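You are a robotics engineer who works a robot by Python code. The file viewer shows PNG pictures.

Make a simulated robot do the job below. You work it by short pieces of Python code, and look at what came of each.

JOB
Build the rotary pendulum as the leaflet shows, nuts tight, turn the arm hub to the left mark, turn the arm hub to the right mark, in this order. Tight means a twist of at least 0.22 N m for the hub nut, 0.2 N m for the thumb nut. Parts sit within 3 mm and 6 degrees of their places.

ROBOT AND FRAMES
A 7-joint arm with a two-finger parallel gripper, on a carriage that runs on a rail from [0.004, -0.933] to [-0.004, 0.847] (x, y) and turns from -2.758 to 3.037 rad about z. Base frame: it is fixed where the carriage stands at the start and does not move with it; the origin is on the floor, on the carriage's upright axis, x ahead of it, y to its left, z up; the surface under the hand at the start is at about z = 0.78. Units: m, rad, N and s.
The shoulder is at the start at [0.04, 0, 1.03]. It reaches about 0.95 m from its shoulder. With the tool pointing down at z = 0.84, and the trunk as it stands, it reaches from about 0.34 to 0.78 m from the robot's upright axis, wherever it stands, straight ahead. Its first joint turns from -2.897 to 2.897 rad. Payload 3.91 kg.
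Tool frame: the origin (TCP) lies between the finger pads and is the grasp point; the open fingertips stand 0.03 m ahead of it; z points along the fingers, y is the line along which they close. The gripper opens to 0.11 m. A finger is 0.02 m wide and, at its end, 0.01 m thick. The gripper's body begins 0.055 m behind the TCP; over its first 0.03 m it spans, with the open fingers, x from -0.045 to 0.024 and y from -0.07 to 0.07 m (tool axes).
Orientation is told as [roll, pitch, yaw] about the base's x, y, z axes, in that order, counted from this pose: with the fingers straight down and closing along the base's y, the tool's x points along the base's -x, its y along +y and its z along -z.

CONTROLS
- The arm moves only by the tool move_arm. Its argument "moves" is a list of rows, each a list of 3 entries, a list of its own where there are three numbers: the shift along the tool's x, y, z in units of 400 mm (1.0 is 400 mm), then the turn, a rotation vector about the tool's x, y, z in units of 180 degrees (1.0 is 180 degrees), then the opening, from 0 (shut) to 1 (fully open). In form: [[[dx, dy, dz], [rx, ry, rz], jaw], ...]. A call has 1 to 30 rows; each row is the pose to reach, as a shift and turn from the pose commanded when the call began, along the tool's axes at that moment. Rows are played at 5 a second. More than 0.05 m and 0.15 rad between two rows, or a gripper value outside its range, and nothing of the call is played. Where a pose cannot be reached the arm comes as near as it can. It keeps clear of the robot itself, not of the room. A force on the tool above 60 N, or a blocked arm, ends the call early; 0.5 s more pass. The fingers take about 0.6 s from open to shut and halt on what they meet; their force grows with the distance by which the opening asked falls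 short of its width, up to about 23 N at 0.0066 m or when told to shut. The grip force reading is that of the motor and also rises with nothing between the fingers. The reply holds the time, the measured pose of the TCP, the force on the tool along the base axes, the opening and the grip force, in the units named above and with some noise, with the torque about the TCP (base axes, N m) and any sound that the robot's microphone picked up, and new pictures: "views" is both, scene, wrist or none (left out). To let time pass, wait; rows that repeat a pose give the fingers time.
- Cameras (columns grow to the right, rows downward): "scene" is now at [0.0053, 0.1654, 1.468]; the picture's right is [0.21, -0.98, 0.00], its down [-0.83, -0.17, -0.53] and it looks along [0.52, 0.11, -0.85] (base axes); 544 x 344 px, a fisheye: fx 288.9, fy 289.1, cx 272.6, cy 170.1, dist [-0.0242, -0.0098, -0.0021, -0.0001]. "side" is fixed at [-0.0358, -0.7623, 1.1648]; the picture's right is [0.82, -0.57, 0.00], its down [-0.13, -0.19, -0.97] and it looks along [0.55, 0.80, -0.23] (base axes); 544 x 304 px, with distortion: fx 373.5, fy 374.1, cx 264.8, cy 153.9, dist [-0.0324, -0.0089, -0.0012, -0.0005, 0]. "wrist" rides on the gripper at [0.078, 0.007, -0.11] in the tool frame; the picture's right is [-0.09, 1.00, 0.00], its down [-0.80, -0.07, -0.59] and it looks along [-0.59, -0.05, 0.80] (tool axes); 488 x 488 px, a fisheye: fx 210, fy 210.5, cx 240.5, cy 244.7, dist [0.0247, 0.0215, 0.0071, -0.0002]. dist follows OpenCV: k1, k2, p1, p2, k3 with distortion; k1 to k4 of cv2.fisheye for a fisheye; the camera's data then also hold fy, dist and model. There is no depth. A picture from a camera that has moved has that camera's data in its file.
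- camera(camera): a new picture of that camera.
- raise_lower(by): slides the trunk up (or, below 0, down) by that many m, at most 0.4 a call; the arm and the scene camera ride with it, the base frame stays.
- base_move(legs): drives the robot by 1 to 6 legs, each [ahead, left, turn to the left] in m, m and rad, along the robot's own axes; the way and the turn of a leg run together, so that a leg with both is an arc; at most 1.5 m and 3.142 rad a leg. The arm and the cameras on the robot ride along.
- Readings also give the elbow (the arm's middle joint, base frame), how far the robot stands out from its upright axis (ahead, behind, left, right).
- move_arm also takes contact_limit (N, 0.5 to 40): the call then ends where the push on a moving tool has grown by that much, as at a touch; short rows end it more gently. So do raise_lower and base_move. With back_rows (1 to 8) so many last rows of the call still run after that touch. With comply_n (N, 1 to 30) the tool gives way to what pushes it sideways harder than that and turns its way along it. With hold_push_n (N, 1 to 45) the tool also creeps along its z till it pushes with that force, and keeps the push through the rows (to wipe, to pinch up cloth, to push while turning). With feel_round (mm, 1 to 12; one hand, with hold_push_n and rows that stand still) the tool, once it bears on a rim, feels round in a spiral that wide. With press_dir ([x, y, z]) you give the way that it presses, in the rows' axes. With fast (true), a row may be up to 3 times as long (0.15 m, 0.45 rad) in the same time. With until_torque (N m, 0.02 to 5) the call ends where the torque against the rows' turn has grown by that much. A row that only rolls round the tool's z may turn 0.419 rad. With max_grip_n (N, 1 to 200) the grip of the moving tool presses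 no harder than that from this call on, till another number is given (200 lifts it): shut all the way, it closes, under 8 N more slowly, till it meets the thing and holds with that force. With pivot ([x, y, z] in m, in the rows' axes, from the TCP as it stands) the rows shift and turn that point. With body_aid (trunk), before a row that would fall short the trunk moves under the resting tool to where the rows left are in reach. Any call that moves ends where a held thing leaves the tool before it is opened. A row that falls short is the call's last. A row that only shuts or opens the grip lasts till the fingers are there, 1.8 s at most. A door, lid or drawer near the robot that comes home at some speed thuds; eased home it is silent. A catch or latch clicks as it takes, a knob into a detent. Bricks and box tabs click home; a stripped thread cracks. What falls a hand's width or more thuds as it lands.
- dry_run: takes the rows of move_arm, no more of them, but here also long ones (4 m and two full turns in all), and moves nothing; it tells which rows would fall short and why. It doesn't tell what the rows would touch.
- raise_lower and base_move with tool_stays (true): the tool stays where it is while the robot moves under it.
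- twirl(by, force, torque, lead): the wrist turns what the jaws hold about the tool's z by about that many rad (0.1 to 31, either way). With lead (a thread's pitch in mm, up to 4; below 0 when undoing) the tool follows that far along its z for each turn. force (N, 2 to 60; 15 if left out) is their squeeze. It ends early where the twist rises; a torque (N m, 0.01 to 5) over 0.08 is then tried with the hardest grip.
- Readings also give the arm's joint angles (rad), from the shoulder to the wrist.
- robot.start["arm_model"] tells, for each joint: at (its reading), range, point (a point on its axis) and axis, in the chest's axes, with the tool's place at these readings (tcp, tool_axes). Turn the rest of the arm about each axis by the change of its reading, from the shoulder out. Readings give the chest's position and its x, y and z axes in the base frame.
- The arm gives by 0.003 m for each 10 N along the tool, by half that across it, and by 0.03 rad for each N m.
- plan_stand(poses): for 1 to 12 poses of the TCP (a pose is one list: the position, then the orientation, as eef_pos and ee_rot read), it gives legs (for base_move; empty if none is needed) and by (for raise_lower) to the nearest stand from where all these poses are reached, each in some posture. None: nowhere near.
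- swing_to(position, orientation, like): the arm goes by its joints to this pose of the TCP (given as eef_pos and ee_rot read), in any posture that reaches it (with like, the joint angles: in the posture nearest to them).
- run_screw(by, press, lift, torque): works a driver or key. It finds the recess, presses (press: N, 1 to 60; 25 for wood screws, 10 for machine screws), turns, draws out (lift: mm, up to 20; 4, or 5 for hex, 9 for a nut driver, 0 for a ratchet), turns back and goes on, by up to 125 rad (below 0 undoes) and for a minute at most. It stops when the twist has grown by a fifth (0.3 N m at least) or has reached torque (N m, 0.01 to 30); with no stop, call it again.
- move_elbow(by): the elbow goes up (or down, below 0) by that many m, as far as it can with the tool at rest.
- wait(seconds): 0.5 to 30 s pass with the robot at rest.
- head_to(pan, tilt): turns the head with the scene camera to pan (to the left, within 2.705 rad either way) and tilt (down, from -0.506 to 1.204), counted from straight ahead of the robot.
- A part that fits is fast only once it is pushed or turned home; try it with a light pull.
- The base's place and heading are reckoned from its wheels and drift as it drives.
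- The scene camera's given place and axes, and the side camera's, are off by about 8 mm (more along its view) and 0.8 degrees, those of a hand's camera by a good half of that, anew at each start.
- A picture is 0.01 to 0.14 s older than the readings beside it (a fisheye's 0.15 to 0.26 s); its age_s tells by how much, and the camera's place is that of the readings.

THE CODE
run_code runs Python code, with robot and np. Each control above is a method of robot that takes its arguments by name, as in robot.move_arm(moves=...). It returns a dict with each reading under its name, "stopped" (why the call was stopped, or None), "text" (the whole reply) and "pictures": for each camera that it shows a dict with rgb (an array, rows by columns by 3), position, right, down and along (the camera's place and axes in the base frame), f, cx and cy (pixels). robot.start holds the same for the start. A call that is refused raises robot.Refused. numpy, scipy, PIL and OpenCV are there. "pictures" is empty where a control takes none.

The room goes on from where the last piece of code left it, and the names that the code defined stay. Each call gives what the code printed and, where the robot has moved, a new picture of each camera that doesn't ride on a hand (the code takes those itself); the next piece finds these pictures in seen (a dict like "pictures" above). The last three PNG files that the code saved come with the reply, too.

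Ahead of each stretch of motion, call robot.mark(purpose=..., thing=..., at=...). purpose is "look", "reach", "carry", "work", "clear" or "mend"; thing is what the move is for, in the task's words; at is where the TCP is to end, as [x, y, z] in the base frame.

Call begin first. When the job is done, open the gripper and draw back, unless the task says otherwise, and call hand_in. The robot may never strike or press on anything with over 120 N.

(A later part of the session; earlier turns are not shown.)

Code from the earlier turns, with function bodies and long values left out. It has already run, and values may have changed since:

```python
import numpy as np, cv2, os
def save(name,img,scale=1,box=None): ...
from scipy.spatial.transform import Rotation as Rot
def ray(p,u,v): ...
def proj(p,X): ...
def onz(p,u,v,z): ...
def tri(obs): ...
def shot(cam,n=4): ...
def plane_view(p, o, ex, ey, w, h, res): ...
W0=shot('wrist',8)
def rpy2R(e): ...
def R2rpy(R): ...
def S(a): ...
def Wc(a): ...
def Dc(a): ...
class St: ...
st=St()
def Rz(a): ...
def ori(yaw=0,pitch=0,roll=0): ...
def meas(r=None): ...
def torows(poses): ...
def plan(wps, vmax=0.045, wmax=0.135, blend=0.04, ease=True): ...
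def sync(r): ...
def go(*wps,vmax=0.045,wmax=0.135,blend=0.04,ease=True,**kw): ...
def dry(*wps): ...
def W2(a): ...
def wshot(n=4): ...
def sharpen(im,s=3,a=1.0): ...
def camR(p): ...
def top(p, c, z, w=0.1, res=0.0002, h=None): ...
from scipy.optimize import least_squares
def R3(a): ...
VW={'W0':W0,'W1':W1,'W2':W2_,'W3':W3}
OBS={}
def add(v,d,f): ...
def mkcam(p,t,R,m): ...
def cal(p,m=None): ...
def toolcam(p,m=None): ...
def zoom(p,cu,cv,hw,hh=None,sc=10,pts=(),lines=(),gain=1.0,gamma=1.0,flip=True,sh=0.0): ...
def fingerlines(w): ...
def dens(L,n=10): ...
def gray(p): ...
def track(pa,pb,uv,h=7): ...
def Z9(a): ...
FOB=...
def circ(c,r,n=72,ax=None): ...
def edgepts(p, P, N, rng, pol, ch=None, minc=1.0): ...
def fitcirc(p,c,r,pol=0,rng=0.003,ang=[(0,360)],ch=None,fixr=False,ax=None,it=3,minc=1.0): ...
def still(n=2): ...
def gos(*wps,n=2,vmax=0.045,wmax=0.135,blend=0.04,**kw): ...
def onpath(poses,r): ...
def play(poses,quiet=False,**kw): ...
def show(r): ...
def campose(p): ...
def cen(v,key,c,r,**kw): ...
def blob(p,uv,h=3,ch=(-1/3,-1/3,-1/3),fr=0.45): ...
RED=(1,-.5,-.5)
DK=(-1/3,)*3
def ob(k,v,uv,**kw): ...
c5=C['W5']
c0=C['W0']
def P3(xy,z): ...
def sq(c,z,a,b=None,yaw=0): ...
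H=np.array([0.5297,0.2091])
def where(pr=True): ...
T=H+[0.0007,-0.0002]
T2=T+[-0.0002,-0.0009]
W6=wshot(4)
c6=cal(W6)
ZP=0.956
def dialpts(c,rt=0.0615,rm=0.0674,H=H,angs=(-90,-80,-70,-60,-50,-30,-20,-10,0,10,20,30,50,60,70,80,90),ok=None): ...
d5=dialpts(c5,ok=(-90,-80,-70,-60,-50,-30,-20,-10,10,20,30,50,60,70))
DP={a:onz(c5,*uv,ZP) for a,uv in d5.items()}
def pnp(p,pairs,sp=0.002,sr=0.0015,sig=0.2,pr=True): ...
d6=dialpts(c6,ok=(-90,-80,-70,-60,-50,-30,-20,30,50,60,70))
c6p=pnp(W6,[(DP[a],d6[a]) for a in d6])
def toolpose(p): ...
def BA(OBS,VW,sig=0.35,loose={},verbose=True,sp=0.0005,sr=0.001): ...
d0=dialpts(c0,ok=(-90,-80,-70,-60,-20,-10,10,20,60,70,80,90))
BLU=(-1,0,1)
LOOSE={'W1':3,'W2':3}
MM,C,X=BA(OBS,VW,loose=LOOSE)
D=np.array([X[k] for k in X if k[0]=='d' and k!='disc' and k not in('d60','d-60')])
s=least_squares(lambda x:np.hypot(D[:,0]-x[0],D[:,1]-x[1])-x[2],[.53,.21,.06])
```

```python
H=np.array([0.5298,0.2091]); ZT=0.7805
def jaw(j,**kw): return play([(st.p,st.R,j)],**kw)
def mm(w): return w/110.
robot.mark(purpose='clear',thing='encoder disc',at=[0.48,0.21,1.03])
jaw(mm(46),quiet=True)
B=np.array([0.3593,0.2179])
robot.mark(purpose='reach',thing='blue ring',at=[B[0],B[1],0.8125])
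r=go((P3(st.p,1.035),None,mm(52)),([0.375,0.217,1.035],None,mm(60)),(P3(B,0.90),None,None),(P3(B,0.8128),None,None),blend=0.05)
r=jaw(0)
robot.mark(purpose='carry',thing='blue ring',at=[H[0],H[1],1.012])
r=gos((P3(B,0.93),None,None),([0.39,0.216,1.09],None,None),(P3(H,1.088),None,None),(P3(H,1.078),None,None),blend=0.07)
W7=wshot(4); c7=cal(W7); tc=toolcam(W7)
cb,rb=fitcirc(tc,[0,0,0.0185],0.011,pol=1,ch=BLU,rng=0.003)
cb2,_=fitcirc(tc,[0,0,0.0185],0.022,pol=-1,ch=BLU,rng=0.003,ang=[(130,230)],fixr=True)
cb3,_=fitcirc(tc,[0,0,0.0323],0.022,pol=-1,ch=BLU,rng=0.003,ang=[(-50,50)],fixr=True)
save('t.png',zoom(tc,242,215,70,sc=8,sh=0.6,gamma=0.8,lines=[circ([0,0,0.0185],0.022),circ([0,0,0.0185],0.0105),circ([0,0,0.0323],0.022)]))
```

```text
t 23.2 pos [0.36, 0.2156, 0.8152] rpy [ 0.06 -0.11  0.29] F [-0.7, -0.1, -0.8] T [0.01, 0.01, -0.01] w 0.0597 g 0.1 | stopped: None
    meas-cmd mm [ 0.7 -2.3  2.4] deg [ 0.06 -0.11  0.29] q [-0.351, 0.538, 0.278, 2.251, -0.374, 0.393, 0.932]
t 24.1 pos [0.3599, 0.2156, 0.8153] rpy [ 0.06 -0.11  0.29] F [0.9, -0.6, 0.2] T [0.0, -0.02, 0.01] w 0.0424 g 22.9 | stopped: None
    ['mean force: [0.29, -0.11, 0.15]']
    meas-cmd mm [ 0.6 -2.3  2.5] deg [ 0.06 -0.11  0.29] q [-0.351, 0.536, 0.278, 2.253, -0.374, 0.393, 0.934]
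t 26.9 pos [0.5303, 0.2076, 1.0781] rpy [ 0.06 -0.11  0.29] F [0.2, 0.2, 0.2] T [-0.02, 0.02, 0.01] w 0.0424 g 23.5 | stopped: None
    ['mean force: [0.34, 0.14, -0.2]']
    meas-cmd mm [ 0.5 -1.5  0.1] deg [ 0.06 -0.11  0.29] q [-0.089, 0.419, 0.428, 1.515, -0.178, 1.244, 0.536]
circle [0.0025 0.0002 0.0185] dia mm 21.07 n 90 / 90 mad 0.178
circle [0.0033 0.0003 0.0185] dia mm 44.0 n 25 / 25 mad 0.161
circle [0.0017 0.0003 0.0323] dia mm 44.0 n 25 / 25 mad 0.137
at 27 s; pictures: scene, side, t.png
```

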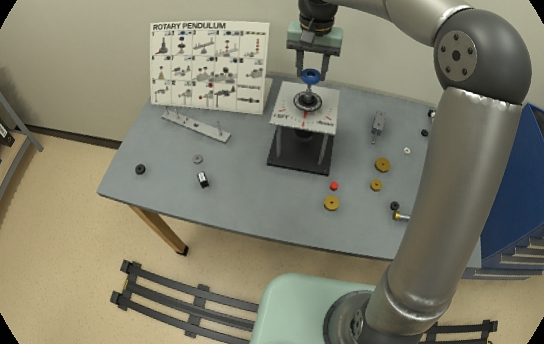

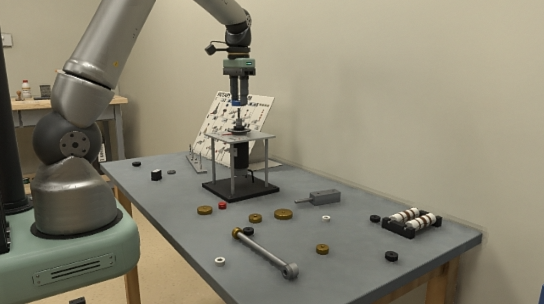

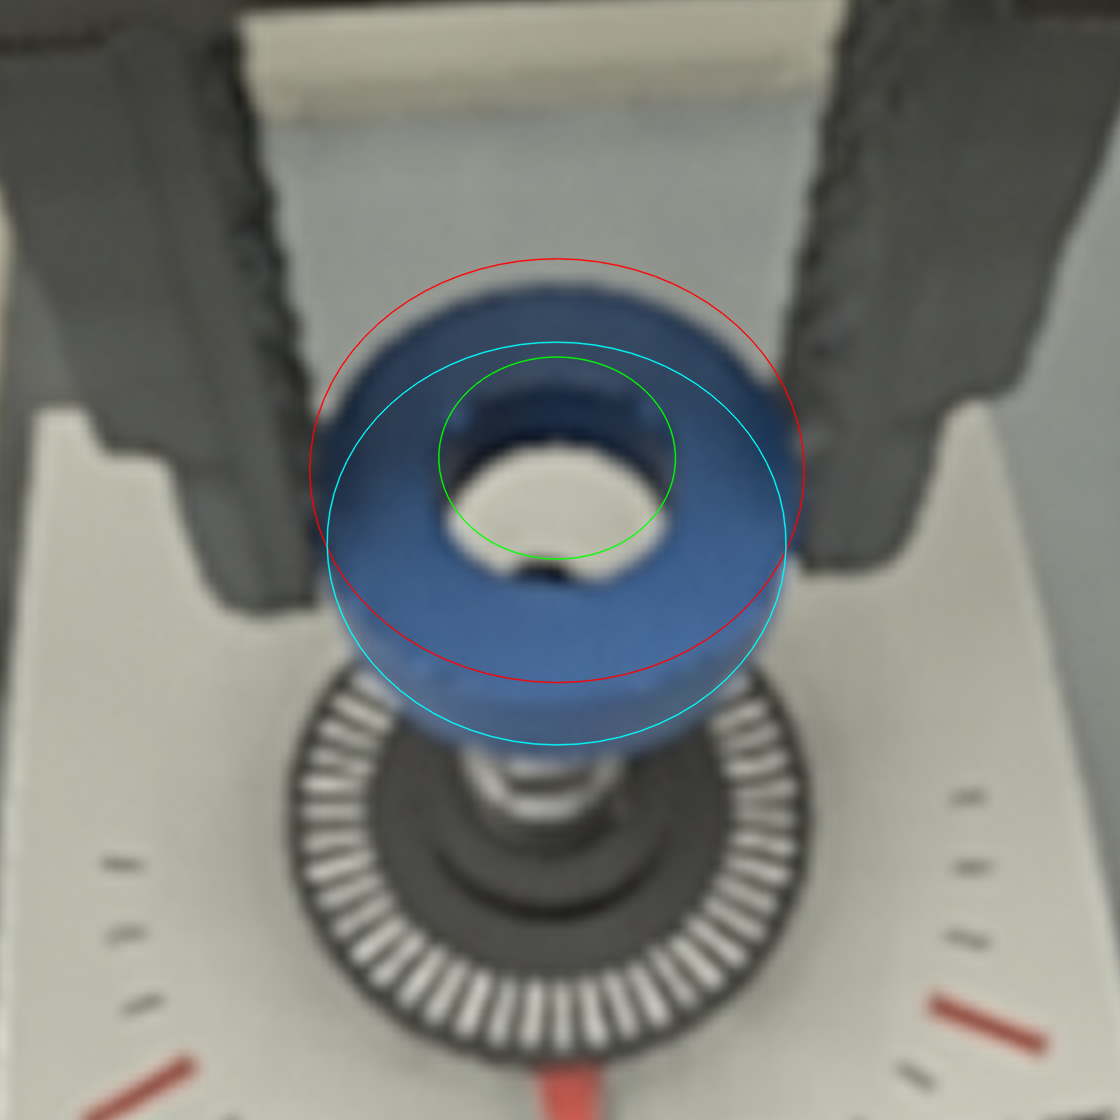

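```python
ZP=0.9564
DIAL={a:P3(H+(0.0675 if abs(a)==60 else 0.0615)*np.array([-np.cos(np.radians(a-0.2)),np.sin(np.radians(a-0.2))]),ZP) for a in (-90,-80,-70,-60,-50,-20,-10,10,20,30,50,60,70,80,90)}
def dialfix(p,ok=None,pr=True):
    c=cal(p)
    for it in range(2):
        prs=[]
        for a,X_ in DIAL.items():
            if ok is not None and a not in ok: continue
            uv=proj(c,X_); sc=np.linalg.norm(proj(c,X_+[0,0.001,0])-uv); red=abs(a)==60
            q=blob(p,uv,h=sc*(11 if red else 4.5),ch=RED if red else DK)
            if np.linalg.norm(q-uv)<(3.5 if it==0 else 1.0): prs.append((X_,q))
        c=pnp(p,prs,pr=pr and it==1)
    if pr: print('   used',len(prs))
    return c
c7=dialfix(W7)
def anchor(c=None,p=None):
    # take the measured pose as the commanded one, so that later absolute aims come true
    if c is None: t,R=where(False); t=0.5*(t+meas()[0]); u,_,vt=np.linalg.svd(R+meas()[1]); R=u@vt
    else: t,R=c['t'],c['Rt']
    print('   anchor shift mm',np.round((t-st.p)*1000,2),'deg',np.round(np.degrees(Rot.from_matrix(R@st.R.T).as_rotvec()),2))
    st.p,st.R=np.array(t),R
anchor(c7)
T=H+[0.001,-0.0002]
r=go((P3(T,1.06),ori(0),None),(P3(T,1.044),None,None),vmax=0.02,blend=0.005)
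where()
r=go((P3(T,1.008),None,None),vmax=0.004,ease=False,contact_limit=5)
where()
W8=wshot(4); c8=dialfix(W8)
save('t.png',zoom(c8,242,225,90,sc=7,sh=0.6,gamma=0.8))
```

```text
pnp tcp [0.5305 0.2077 1.079 ] vs cam [ 0.33 -1.55  1.15] vs eef [0.2  0.08 0.86] vs cmd [ 0.7  -1.42  0.96] rot [0.01 0.   0.01] rms 0.11
   used 15
   anchor shift mm [ 0.7  -1.42  0.96] deg [ 0.11 -0.02  0.27]
t 27.7 pos [0.5308, 0.2104, 1.0447] rpy [ 0.11 -0.23 -0.34] F [-0.2, 0.1, -0.3] T [-0.02, -0.01, 0.01] w 0.0424 g 23.3 | stopped: None
    meas-cmd mm [0.  1.5 0.7] deg [ 0.11 -0.23 -0.34] q [-0.101, 0.449, 0.415, 1.571, -0.192, 1.161, 0.56]
   cam-derived tcp [0.5304 0.2104 1.0433] -cmd mm [-0.4   1.54 -0.72] deg [ 0.05 -0.06 -0.19]
t 30.1 pos [0.5314, 0.2104, 1.0162] rpy [-0.23 -0.34 -0.34] F [5.2, -1.8, 1.8] T [-0.01, -0.05, -0.01] w 0.0424 g 22.9 | stopped: stopped in row 9: the force on the tool changed by as much as was asked; the commanded pose now lies on the row's line, as far along as the tool got
    meas-cmd mm [ 0.6   1.5  -0.08] deg [-0.23 -0.34 -0.34] q [-0.108, 0.469, 0.403, 1.618, -0.206, 1.091, 0.572]
   cam-derived tcp [0.5301 0.2093 1.0167] -cmd mm [-0.67  0.43  0.4 ] deg [-0.03 -0.35 -0.23]
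pnp tcp [0.5304 0.2096 1.0161] vs cam [ 0.3   0.25 -0.53] vs eef [-0.97 -0.82 -0.05] vs cmd [-0.37  0.68 -0.13] rot [-0.01  0.    0.01] rms 0.15
   used 15
at 30 s; pictures: scene, side, t.png
```

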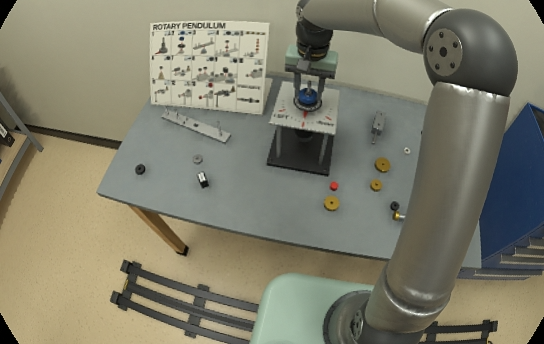

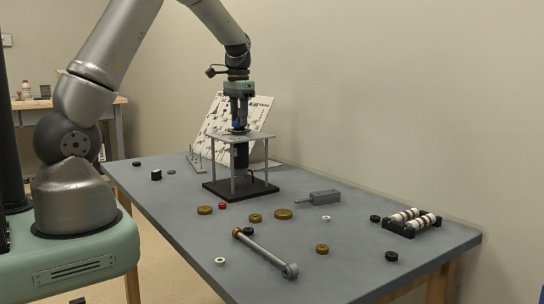

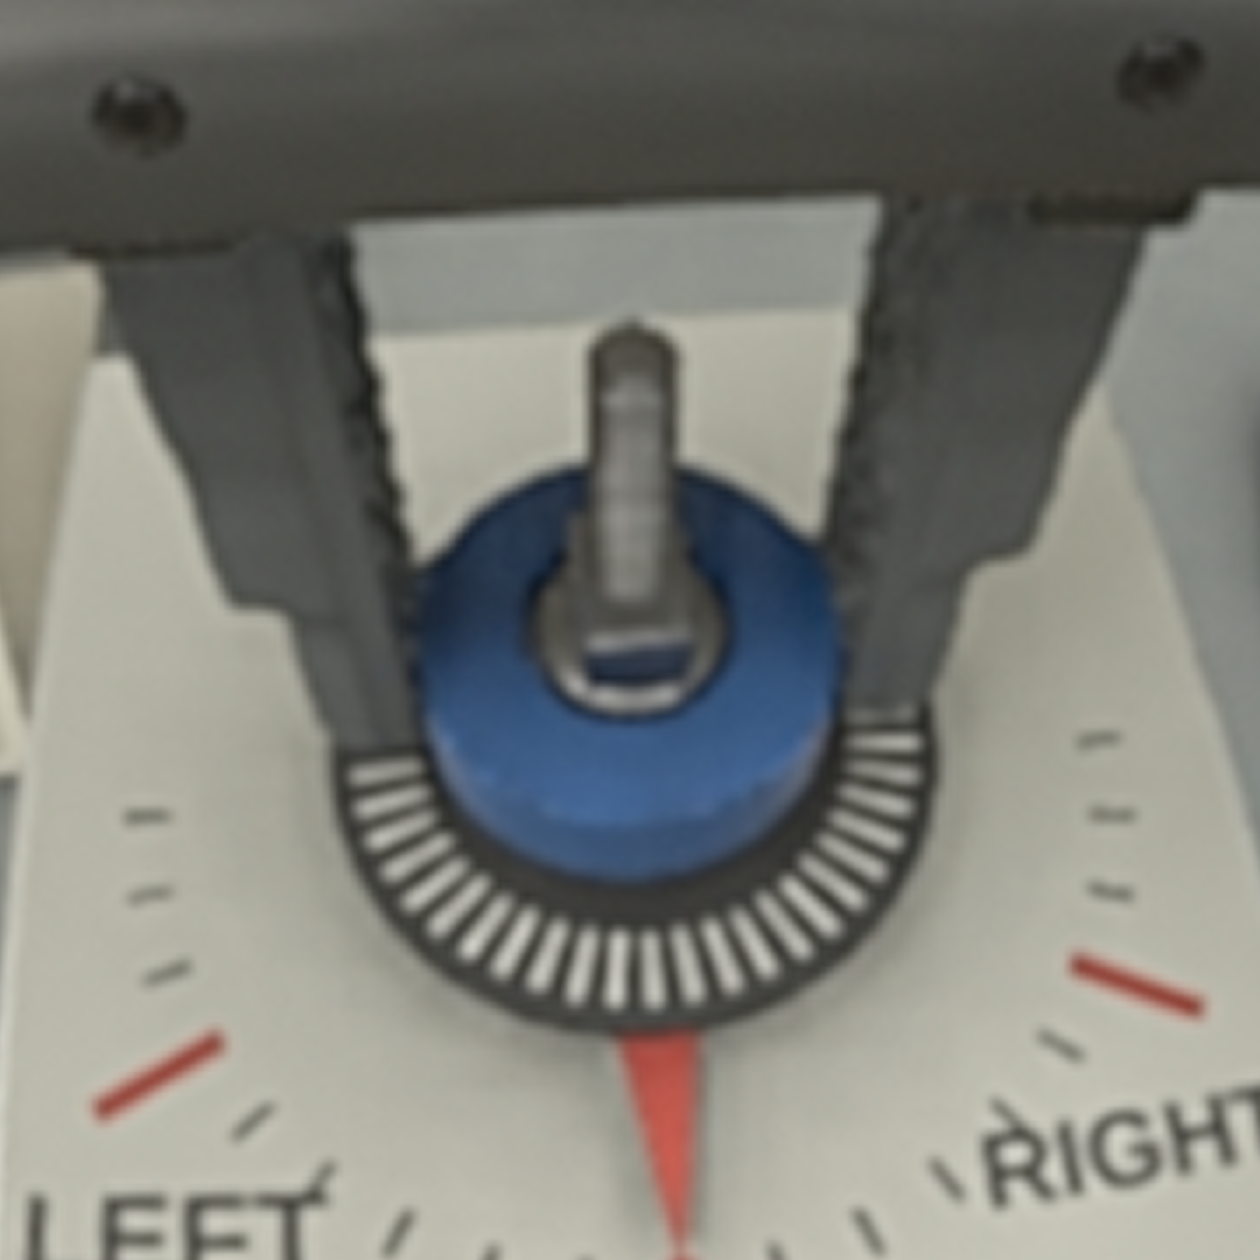

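```python
st.p=st.p+np.array([-0.4,0.9,-0.3])*1e-3; st.R=Rot.from_rotvec(np.radians([-0.05,0,-0.24])).as_matrix()@st.R
for k in ('sq','stop','sbase','pin1','pin2','pc1','pc2'): print(k,X[k])
def fitline(p,A,Bp,N,pol,rng=0.003,n=30,ch=None):
    P=np.linspace(A,Bp,n); E,w=edgepts(p,P,np.tile(N,(n,1)),rng,pol,ch); return E
a0=np.radians(76.0); u=np.array([np.cos(a0),np.sin(a0),0]); v=np.array([-np.sin(a0),np.cos(a0),0]); O=np.array([0.5351,0.5563,0.789])
ims=[plane_view(C[k],O+0.01*u,-u,v,0.32,0.07,0.00017) for k in ('W2','W3','W5')]
save('t.png',np.vstack(ims))
for k,(s0,s1) in (('W2',(-0.06,0.12)),('W3',(-0.12,0.05)),('W5',(-0.12,0.12)),('W0',(-0.12,0.12))):
    for sg in (1,-1):
        E=fitline(C[k],O+s0*u+sg*0.018*v,O+s1*u+sg*0.018*v,sg*v,-1); f=np.polyfit((E-O)@u,(E-O)@v,1); print(k,sg,'off mm',round(f[1]*1000,2),'deg',round(np.degrees(f[0]),2))
dry((P3([0.48,0.4],1.05),ori(-50),0.5),(P3(O,0.9),ori(-104),0.5),(P3(O,0.812),ori(-104),0.5))
```

```text
sq [0.5349 0.5566 0.7901]
stop [0.5105 0.4594 0.8554]
sbase [0.5108 0.4595 0.7911]
pin1 [0.5532 0.5969 0.7949]
pin2 [0.5376 0.6008 0.7944]
pc1 [0.522  0.4312 0.7894]
pc2 [0.4883 0.4394 0.788 ]
W2 1 off mm 18.51 deg 0.13
W2 -1 off mm -18.2 deg 0.06
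W3 1 off mm 18.05 deg 0.14
W3 -1 off mm -18.82 deg 0.16
W5 1 off mm 18.72 deg 0.2
W5 -1 off mm -18.2 deg 0.32
W0 1 off mm 18.44 deg 0.13
W0 -1 off mm -18.46 deg 0.24
would fall short: row 2, 3 (row 2: the arm is stretched; short by 0.006 m and 0.017 rad; another posture of the arm reaches the last pose; with body_aid the robot looks for a place from which the rows are in reach)
at 30 s; pictures: scene, side, t.png
```

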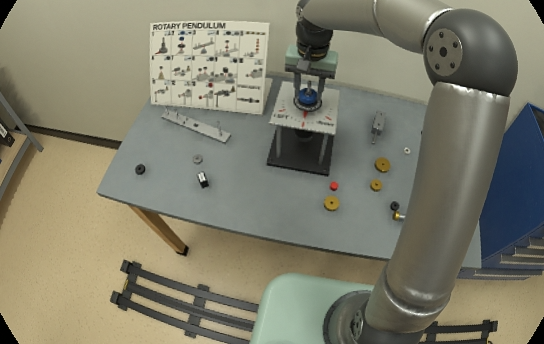

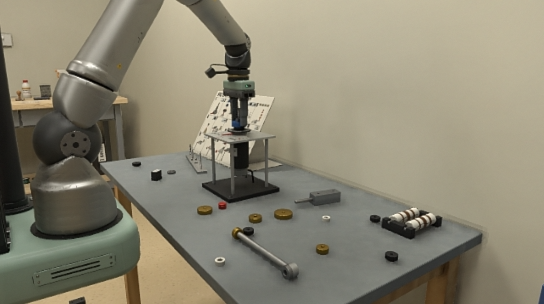

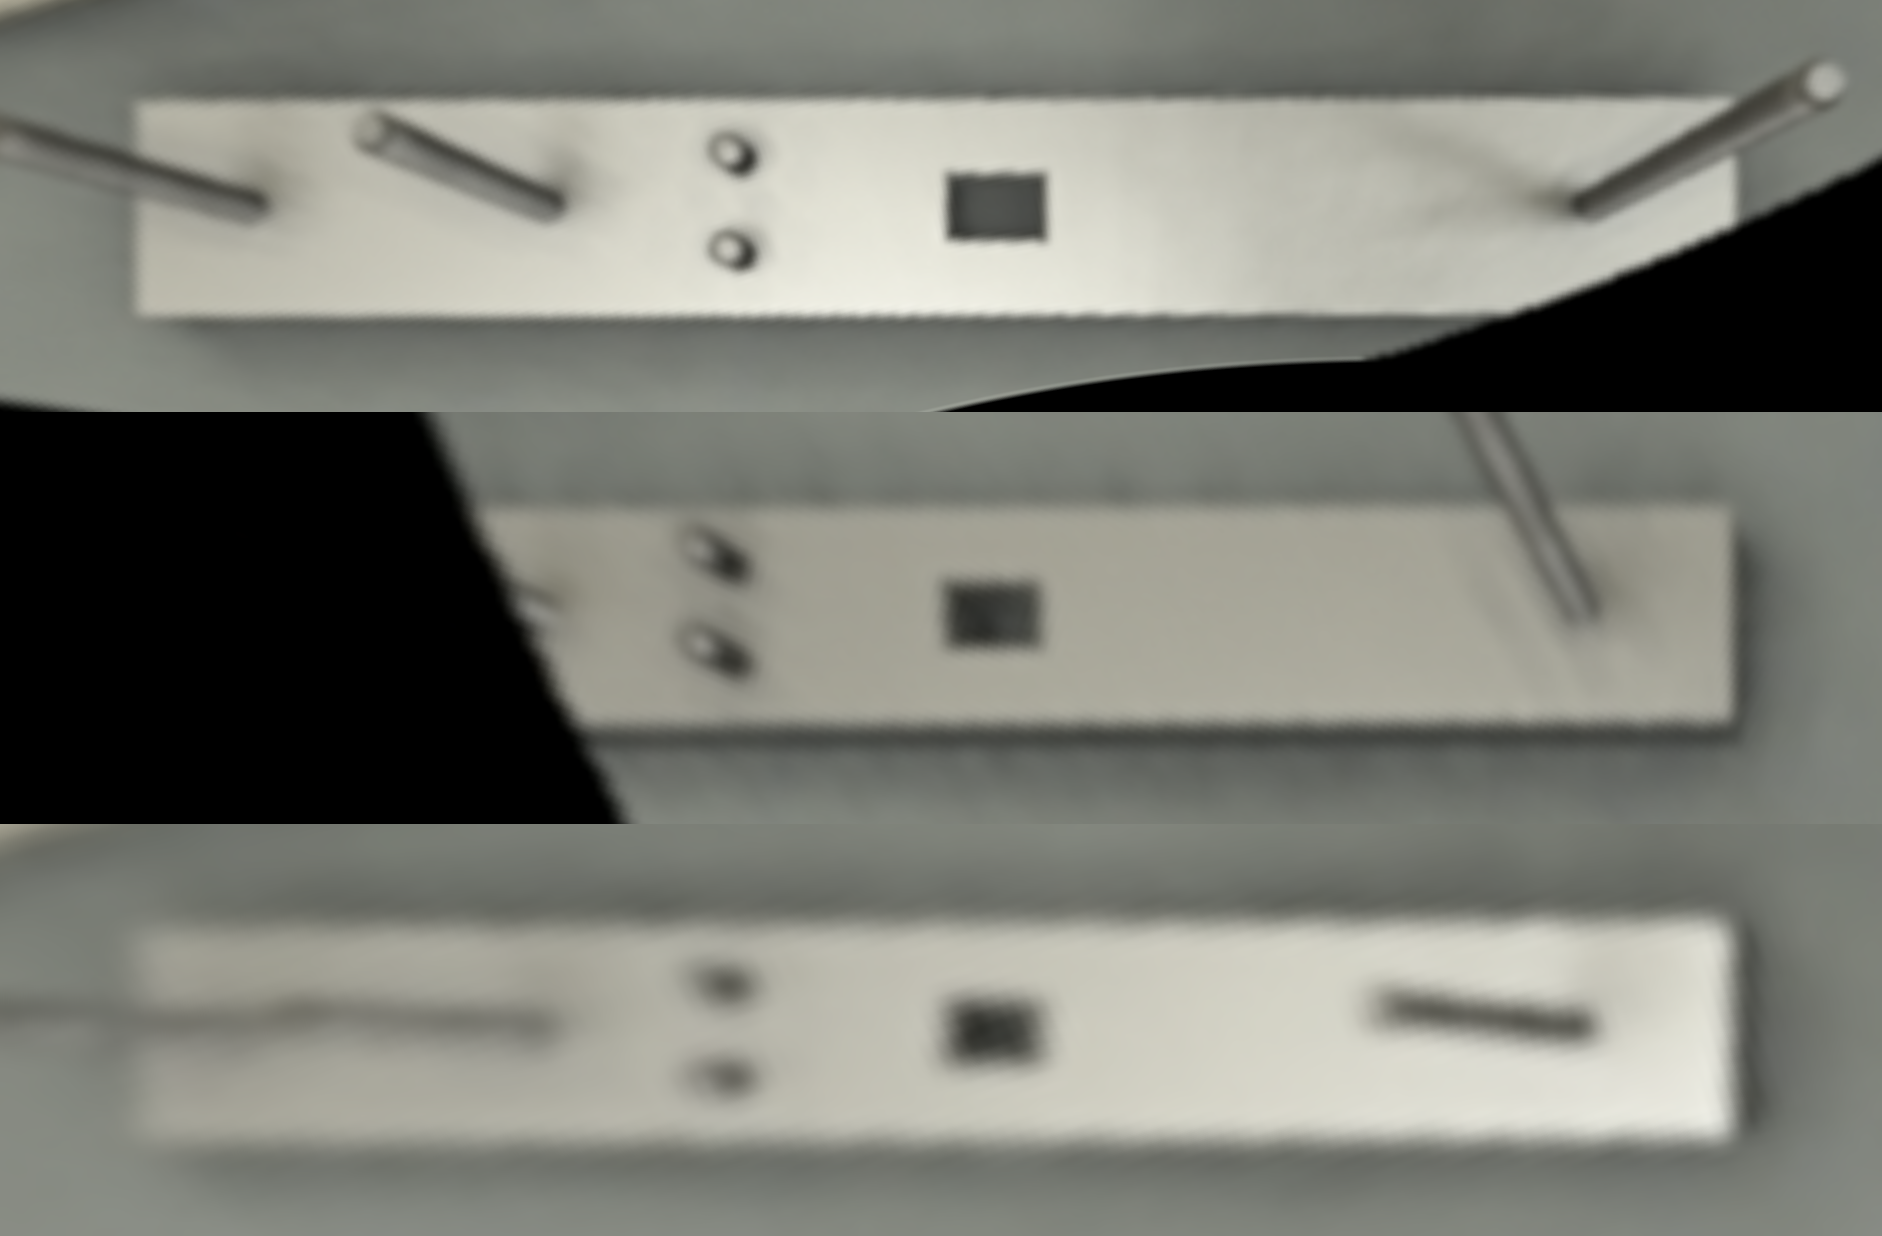

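```python
st.GR=np.eye(3); st.Gt=np.zeros(3)
def meas(r=None):
    r=r or st.last
    return st.GR@np.array(r['eef_pos'])+st.Gt, st.GR@rpy2R(r['ee_rot'])
def toworld(p):
    p=dict(p); p['position']=st.GR@p['position']+st.Gt
    for k in ('right','down','along'): p[k]=st.GR@p[k]
    return p
def wshot(n=4):
    p=toworld(shot('wrist',n)); p['tcp'],p['R']=meas(); p['w']=st.last['width']; p['cmd']=(st.p.copy(),st.R.copy()); return p
def where(pr=True):
    p=toworld(robot.camera(camera='wrist')['pictures']['wrist']); t,R=campose(p)
    if pr: print('   cam-derived tcp',t,'-cmd mm',np.round((t-st.p)*1000,2),'deg',np.round(np.degrees(Rot.from_matrix(R@st.R.T).as_rotvec()),2))
    return t,R
def drive(legs,**kw):
    b0=np.array(st.last['robot x, y, heading']); r=robot.base_move(legs=legs,**kw); st.last=r; b1=np.array(r['robot x, y, heading'])
    if not kw.get('tool_stays'):
        M=Rz(b1[2]-b0[2]); p=st.GR.T@(st.p-st.Gt); p=M@(p-P3(b0,0))+P3(b1,0); st.p=st.GR@p+st.Gt; st.R=M@st.R
    show(r); p,R=meas(r); print('   base',b0,'->',b1,'meas-cmd mm',np.round((p-st.p)*1000,2),'deg',np.round(np.degrees(Rot.from_matrix(R@st.R.T).as_rotvec()),2)); return r
O=np.array([0.5350,0.5565,0.7905]); AH=76.15
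robot.mark(purpose='clear',thing='blue ring',at=[0.53,0.21,1.09])
jaw(mm(54),quiet=True)
r=go((P3(st.p,1.085),None,None))
robot.mark(purpose='reach',thing='arm',at=[O[0],O[1],0.812])
r=drive([[-0.0004,0.09,0]])
Rg=ori(AH-180)
dry((P3([0.52,0.45],1.05),ori(-50),0.5),(P3(O,0.9),Rg,0.5),(P3(O,0.812),Rg,0.5))
```

```text
t 32.0 pos [0.5307, 0.2085, 1.0879] rpy [-0.11  0.11 -0.34] F [0.4, -0.3, -0.8] T [-0.03, 0.0, 0.01] w 0.0544 g 0.0 | stopped: None
    meas-cmd mm [ 0.3 -1.3  2.9] deg [-0.06  0.12 -0.1 ] q [-0.103, 0.415, 0.41, 1.491, -0.171, 1.272, 0.538]
t 33.4 pos [0.5307, 0.301, 1.087] rpy [-0.11  0.11 -0.34] F [0.6, 0.0, -1.0] T [-0.05, -0.04, 0.0] w 0.0544 g 0.0 | stopped: None
   base [ 0.0001 -0.0015  0.    ] -> [0.     0.0943 0.003 ] meas-cmd mm [ 1.04 -6.19  2.  ] deg [-0.06  0.11 -0.28]
every row is in reach
at 33 s; pictures: scene, side
```

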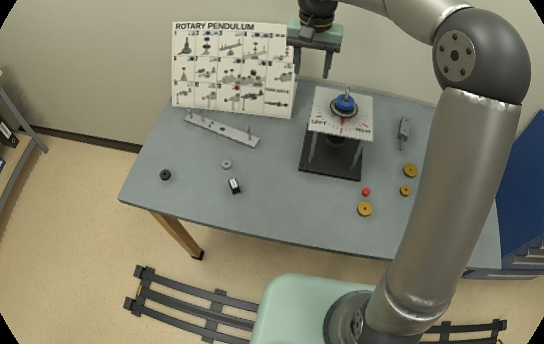

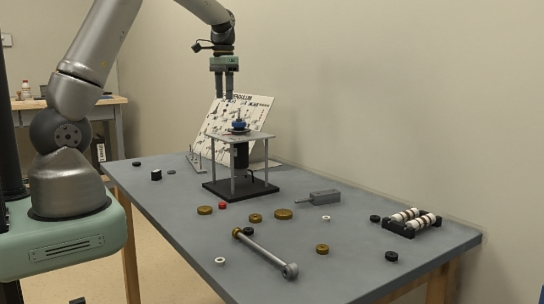

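```python
st.p=np.array([0.5304,0.2098+0.0925,1.085]); st.R=Rz(-0.003)@st.R
W9=wshot(4); c9=cal(W9)
LM={'washer':dict(h=3),'w1':dict(h=3),'w2':dict(h=3),'w3':dict(h=3),'sq':dict(h=5),'red':dict(h=9,ch=RED),'Lblue':dict(h=5),'Licon':dict(h=5,ch=RED),'bh1':dict(h=2.5)}
def lmfix(p,keys,dial=(),sp=0.004,sr=0.004):
    c=cal(p)
    for it in range(2):
        prs=[]
        for k in keys:
            uv=proj(c,X[k]); q=blob(p,uv,**LM[k]); prs.append((X[k],q))
        for a in dial:
            X_=DIAL[a]; uv=proj(c,X_); sc=np.linalg.norm(proj(c,X_+[0,0.001,0])-uv); red=abs(a)==60
            prs.append((X_,blob(p,uv,h=sc*(11 if red else 4.5),ch=RED if red else DK)))
        c=pnp(p,prs,sp=sp,sr=sr,sig=0.25,pr=it==1)
    print([np.round(proj(c,a)-b,1).tolist() for a,b in prs])
    return c
c9=lmfix(W9,['washer','w1','w2','w3','sq','red','Lblue','Licon'],[-80,-70,-60,-20,-10,10,20,30,60,70])
print(np.degrees(R2rpy(c9['Rt'])),np.degrees(R2rpy(campose(W9)[1])),np.degrees(R2rpy(W9['R'])),np.degrees(R2rpy(st.R)))
save('w.png',np.rot90(W9['rgb'],2),2)
```

```text
pnp tcp [0.5298 0.3007 1.0873] vs cam [0.13 0.68 1.58] vs eef [-0.92 -0.33  0.31] vs cmd [-0.62 -1.63  2.31] rot [-0.13 -0.04 -0.08] rms 0.15
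[[0.1, 0.0], [-0.2, 0.1], [0.1, 0.1], [-0.1, 0.0], [0.1, 0.1], [0.1, -0.0], [-0.2, -0.1], [0.3, -0.4], [-0.2, -0.1], [-0.0, 0.0], [0.0, 0.1], [0.1, -0.1], [-0.0, -0.0], [0.1, -0.2], [0.1, 0.1], [0.2, -0.2], [-0.2, 0.3], [-0.2, 0.2]]
[-0.183   0.0849 -0.1586] [-0.0535  0.126  -0.0795] [-0.1146  0.1146 -0.3438] [-0.05   -0.0001 -0.24  ]
at 33 s; pictures: w.png
```

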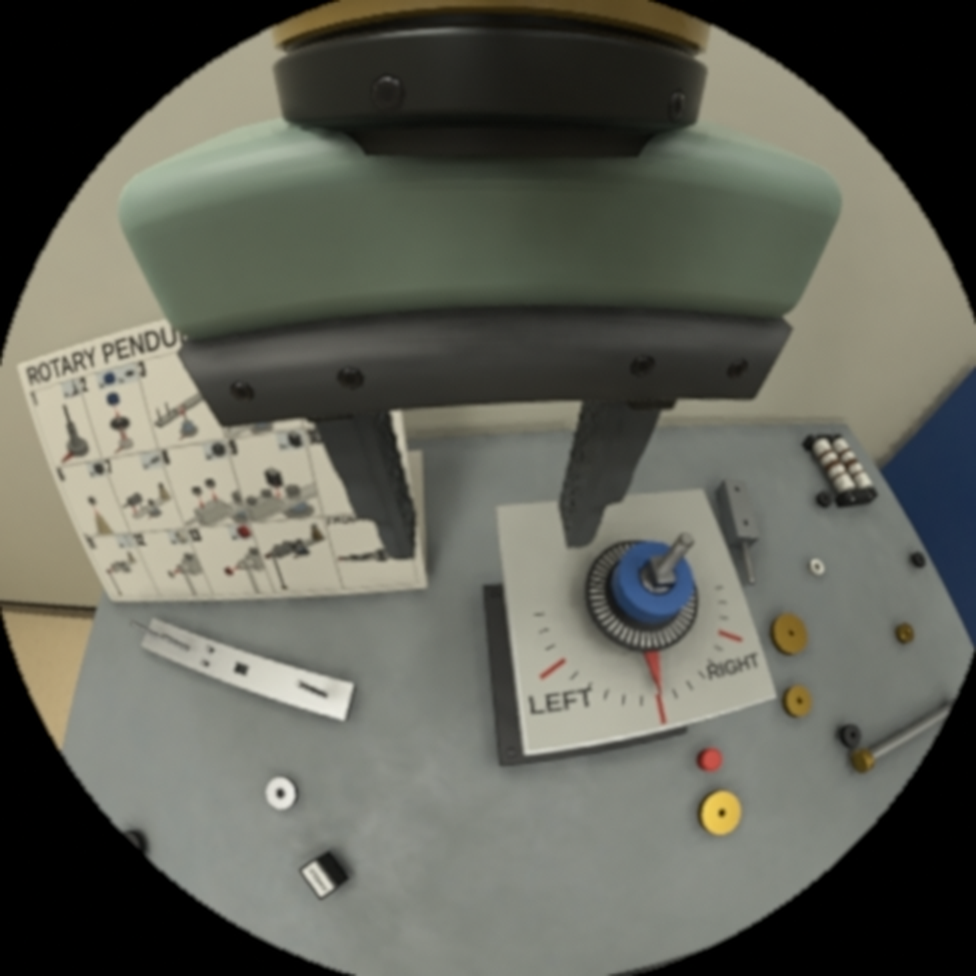

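```python
st.p=st.p+np.array([-0.3,-1.0,1.2])*1e-3; st.R=Rot.from_rotvec(np.radians([-0.05,0.05,0.04])).as_matrix()@st.R
RES=[]
def resid(c=None):
    t,R=where(False); p,Q=meas(); d=(0.5*(t+p) if c is None else c['t'])-st.p
    a=0.5*(Rot.from_matrix(R@st.R.T).as_rotvec()+Rot.from_matrix(Q@st.R.T).as_rotvec())
    RES.append(np.r_[d*1000,np.degrees(a)]); print('   resid',np.round(RES[-1],2)); return d,a
r=go((P3([0.53,0.47],1.03),ori(-70),None),(P3(O,0.93),Rg,mm(52)),(P3(O,0.8125),Rg,None),blend=0.06,wmax=0.145)
resid()
r=jaw(0)
W10=wshot(4); resid(); tc=toolcam(W10)
save('w.png',np.rot90(W10['rgb'],2),2)
save('t.png',plane_view(tc,[0.01,0,0.022],[1,0,0],[0,1,0],0.32,0.07,0.00017))
```

```text
t 37.1 pos [0.5346, 0.5553, 0.8132] rpy [  -0.29   -0.06 -103.88] F [0.0, 0.7, -0.8] T [0.04, 0.0, 0.01] w 0.052 g 0.1 | stopped: None
    meas-cmd mm [-0.4 -1.2  0.7] deg [ 0.01  0.29 -0.03] q [-0.726, 1.082, 0.051, 1.049, -0.051, 1.012, 2.588]
   resid [ 0.02 -2.59  0.18  0.08  0.21  0.01]
t 38.3 pos [0.5349, 0.5555, 0.8134] rpy [  -0.17   -0.06 -103.88] F [0.1, 0.0, 0.3] T [-0.07, 0.05, -0.05] w 0.0357 g 23.8 | stopped: None
    ['mean force: [0.12, 0.01, 0.34]']
    meas-cmd mm [-0.1 -1.   0.9] deg [-0.01  0.18 -0.03] q [-0.726, 1.082, 0.051, 1.049, -0.051, 1.012, 2.588]
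   resid [ 0.33 -2.43  0.36  0.08  0.13  0.02]
at 38 s; pictures: scene, side, w.png, t.png
```

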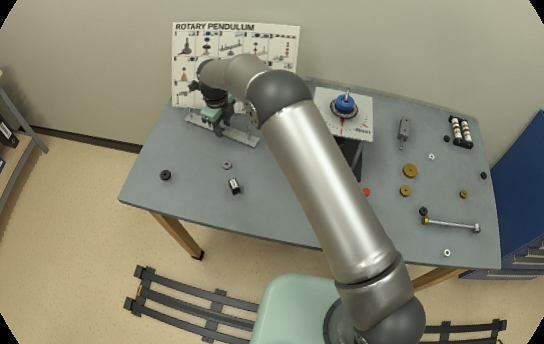

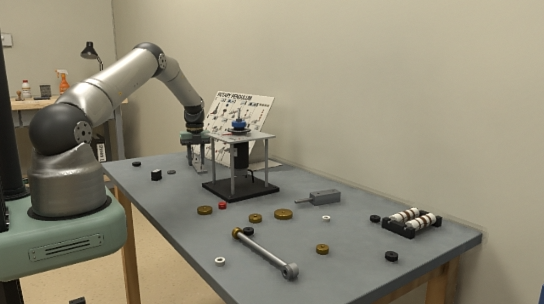

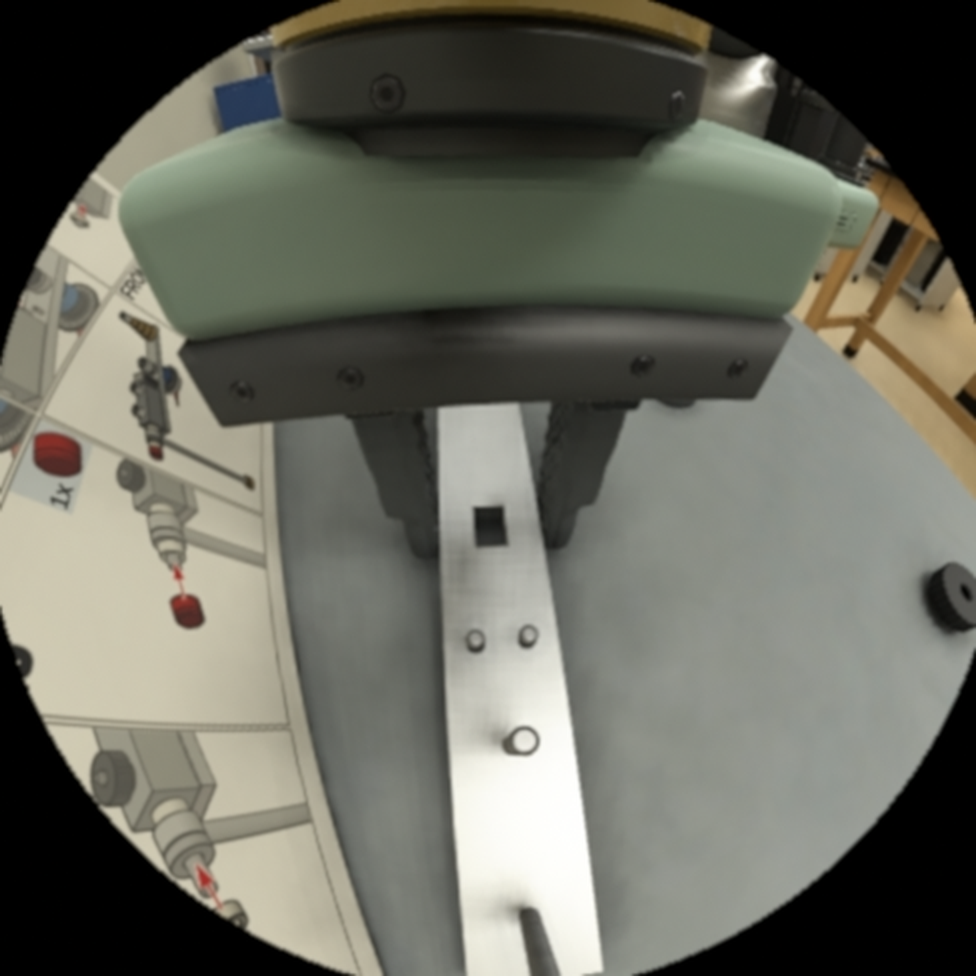

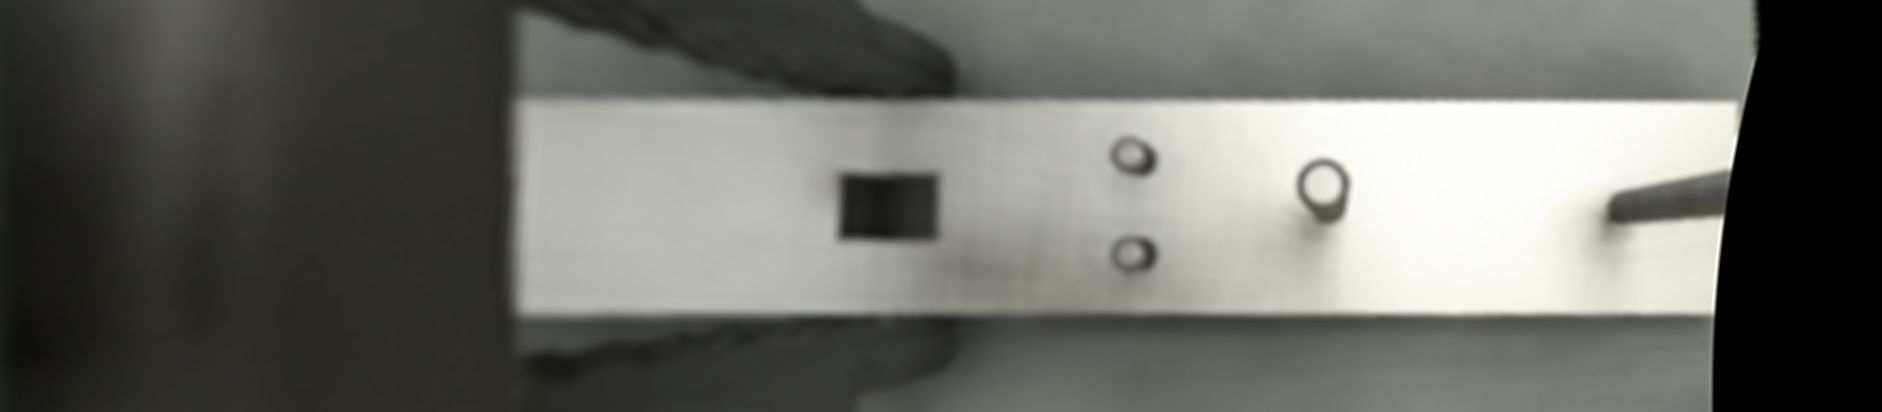

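```python
robot.mark(purpose='carry',thing='arm',at=[H[0],H[1],1.028])
T=H+[0.001,-0.0002]; Rp=ori(0.2)
r=gos((P3(O,0.87),Rg,None),([0.505,0.52,0.99],ori(-95),None),([0.49,0.42,1.10],ori(-58),None),(P3(T,1.105),Rp,None),(P3(T,1.078),Rp,None),blend=0.05,vmax=0.04,wmax=0.12)
W11=wshot(6); c11=dialfix(W11,ok=(-90,-80,-70,-60,-50,50,60,70,80,90)); resid(c11); tc=toolcam(W11)
def rectfit(c,o,a,b,pol=1,ex=np.array([1.,0,0]),ey=np.array([0,1.,0]),rng=0.002):
    o=np.array(o,float)
    for it in range(2):
        m=[]
        for d,e,h,k in ((ex,ey,a/2,b/2),(-ex,ey,a/2,b/2),(ey,ex,b/2,a/2),(-ey,ex,b/2,a/2)):
            E=fitline(c,o+d*h-e*k*0.6,o+d*h+e*k*0.6,d,pol,rng,9); m.append(np.median((E-o)@d))
        o=o+ex*(m[0]-m[1])/2+ey*(m[2]-m[3])/2; a,b=m[0]+m[1],m[2]+m[3]
    print('rect',o,round(a*1000,2),round(b*1000,2)); return o
rectfit(toolcam(W10),[0.001,0,0.022],0.017,0.011); rectfit(tc,[0.001,0,0.022],0.017,0.011)
save('w.png',np.rot90(W11['rgb'],2),2)
save('t.png',np.vstack([plane_view(toolcam(w),[0.01,0,0.022],[1,0,0],[0,1,0],0.32,0.07,0.00017) for w in (W10,W11)]))
```

```text
t 43.1 pos [0.5306, 0.2071, 1.0778] rpy [0.   0.17 0.06] F [0.3, 0.0, -3.0] T [0.03, -0.04, 0.02] w 0.0357 g 22.8 | stopped: None
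    ['mean force: [0.19, -0.15, -3.62]']
    meas-cmd mm [-0.2 -1.8 -0.2] deg [-0.    0.17 -0.14] q [-0.007, 0.33, 0.281, 1.621, -0.093, 1.206, 0.309]
pnp tcp [0.5293 0.2071 1.079 ] vs cam [-1.32 -0.26 -0.39] vs eef [-1.32 -0.03  1.17] vs cmd [-1.52 -1.83  0.97] rot [-0.01 -0.    0.01] rms 0.15
   used 10
   resid [-1.52 -1.83  0.97  0.08  0.17 -0.13]
rect [0.0011 0.0001 0.022 ] 16.49 11.13
rect [ 0.0014 -0.0003  0.022 ] 17.19 12.05
at 43 s; pictures: scene, side, w.png, t.png
```

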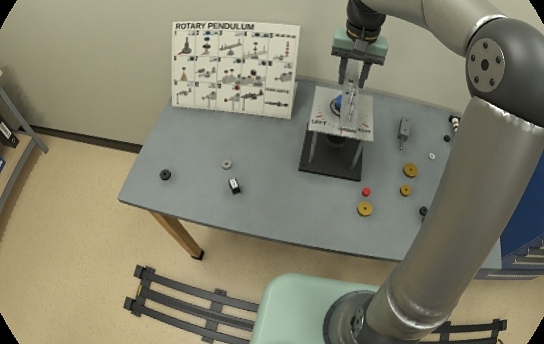

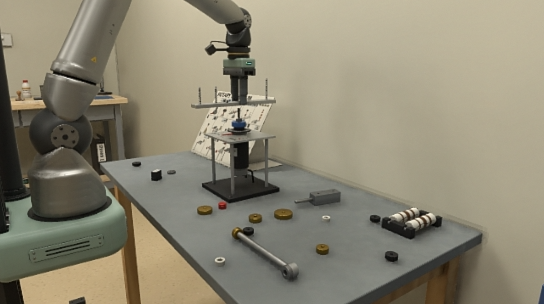

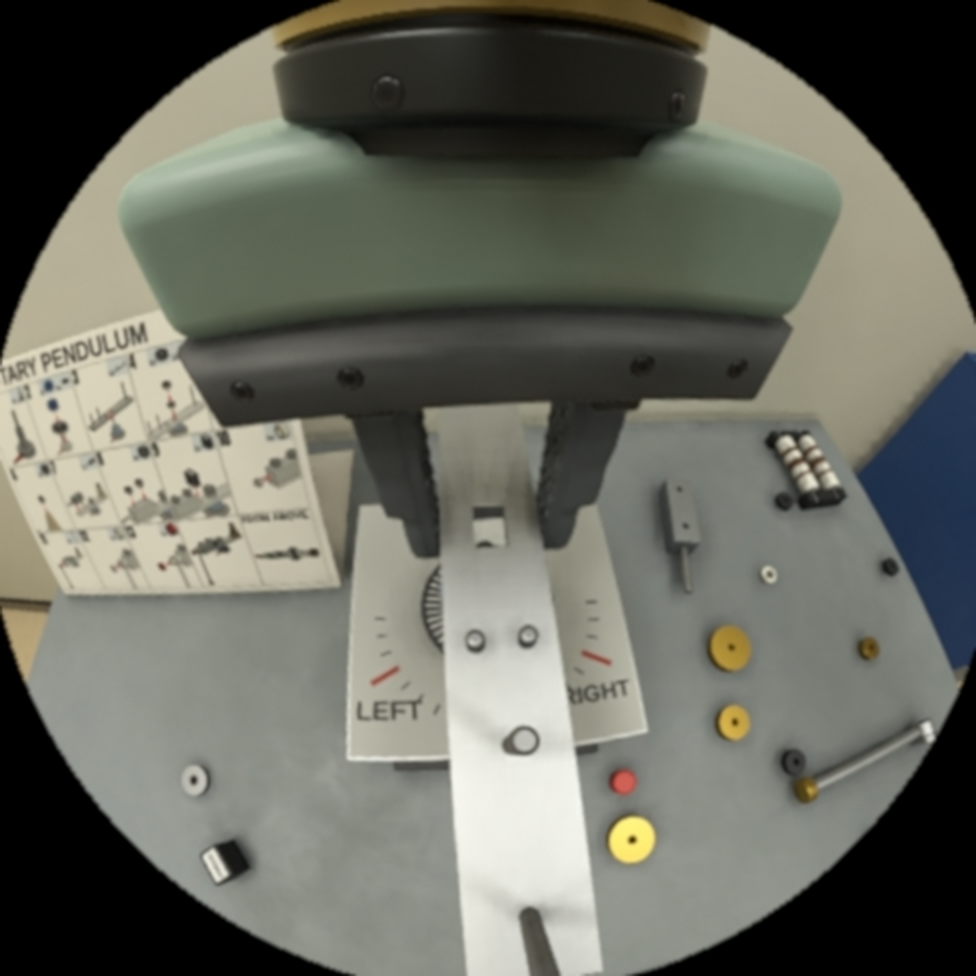

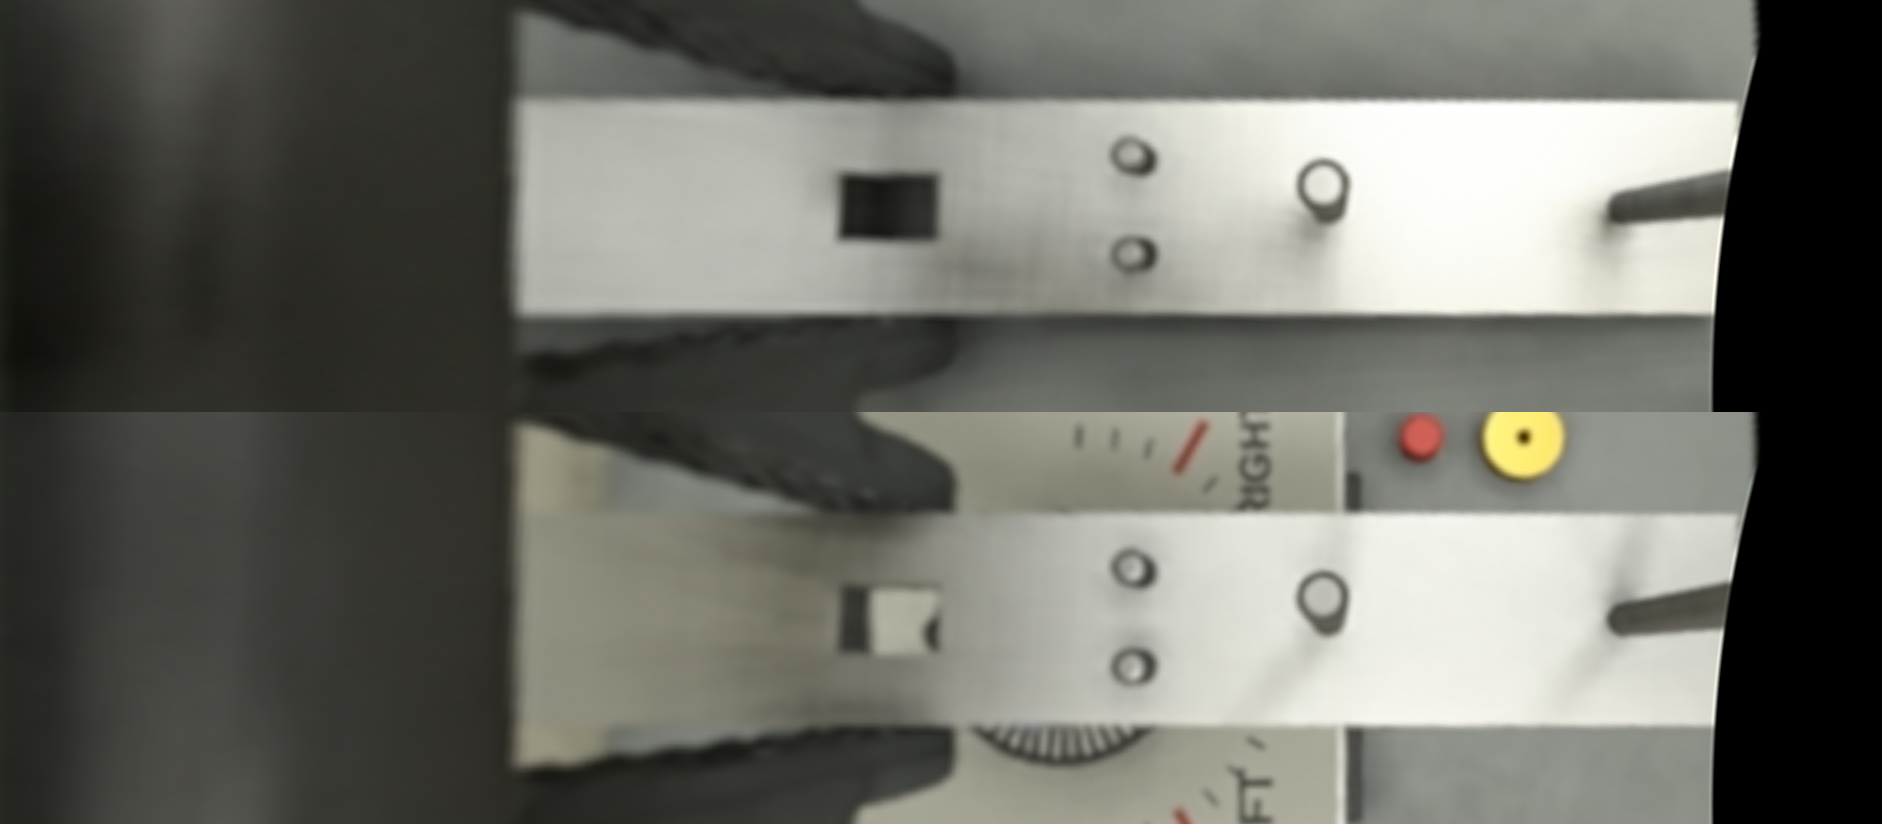

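```python
st.p=st.p+np.array([-1.0,-1.6,0.6])*1e-3; st.R=Rot.from_rotvec(np.radians([0.05,0.15,-0.08])).as_matrix()@st.R
T=H+[0.0011,-0.0001]
r=go((P3(T,1.072),Rp,None),(P3(T,1.039),Rp,None),vmax=0.005,blend=0.002,ease=False,contact_limit=4)
W12=wshot(6); c12=dialfix(W12,ok=(-90,-80,-70,-60,-50,50,60,70,80,90)); resid(c12); tc=toolcam(W12)
print(np.degrees(R2rpy(c12['Rt'])))
save('t.png',zoom(c12,242,225,45,sc=14,sh=0.6,gamma=0.8,lines=[sq(H,1.003,0.016,0.010),circ(P3(H,1.035),0.004)]))
```

```text
t 45.2 pos [0.5313, 0.2104, 1.0393] rpy [-0.17  0.06  0.29] F [0.7, -0.3, -3.0] T [0.0, -0.05, 0.0] w 0.0357 g 23.4 | stopped: None
    meas-cmd mm [0.4 1.4 0.3] deg [-0.17  0.06  0.09] q [-0.021, 0.365, 0.276, 1.682, -0.112, 1.11, 0.325]
pnp tcp [0.531  0.2101 1.04  ] vs cam [-0.35  0.43  0.9 ] vs eef [-0.33 -0.3   0.69] vs cmd [0.07 1.1  0.99] rot [-0.01  0.01  0.01] rms 0.15
   used 10
   resid [ 0.07  1.1   0.99 -0.14  0.03  0.12]
[-0.1215  0.0221  0.3716]
at 45 s; pictures: scene, side, t.png
```

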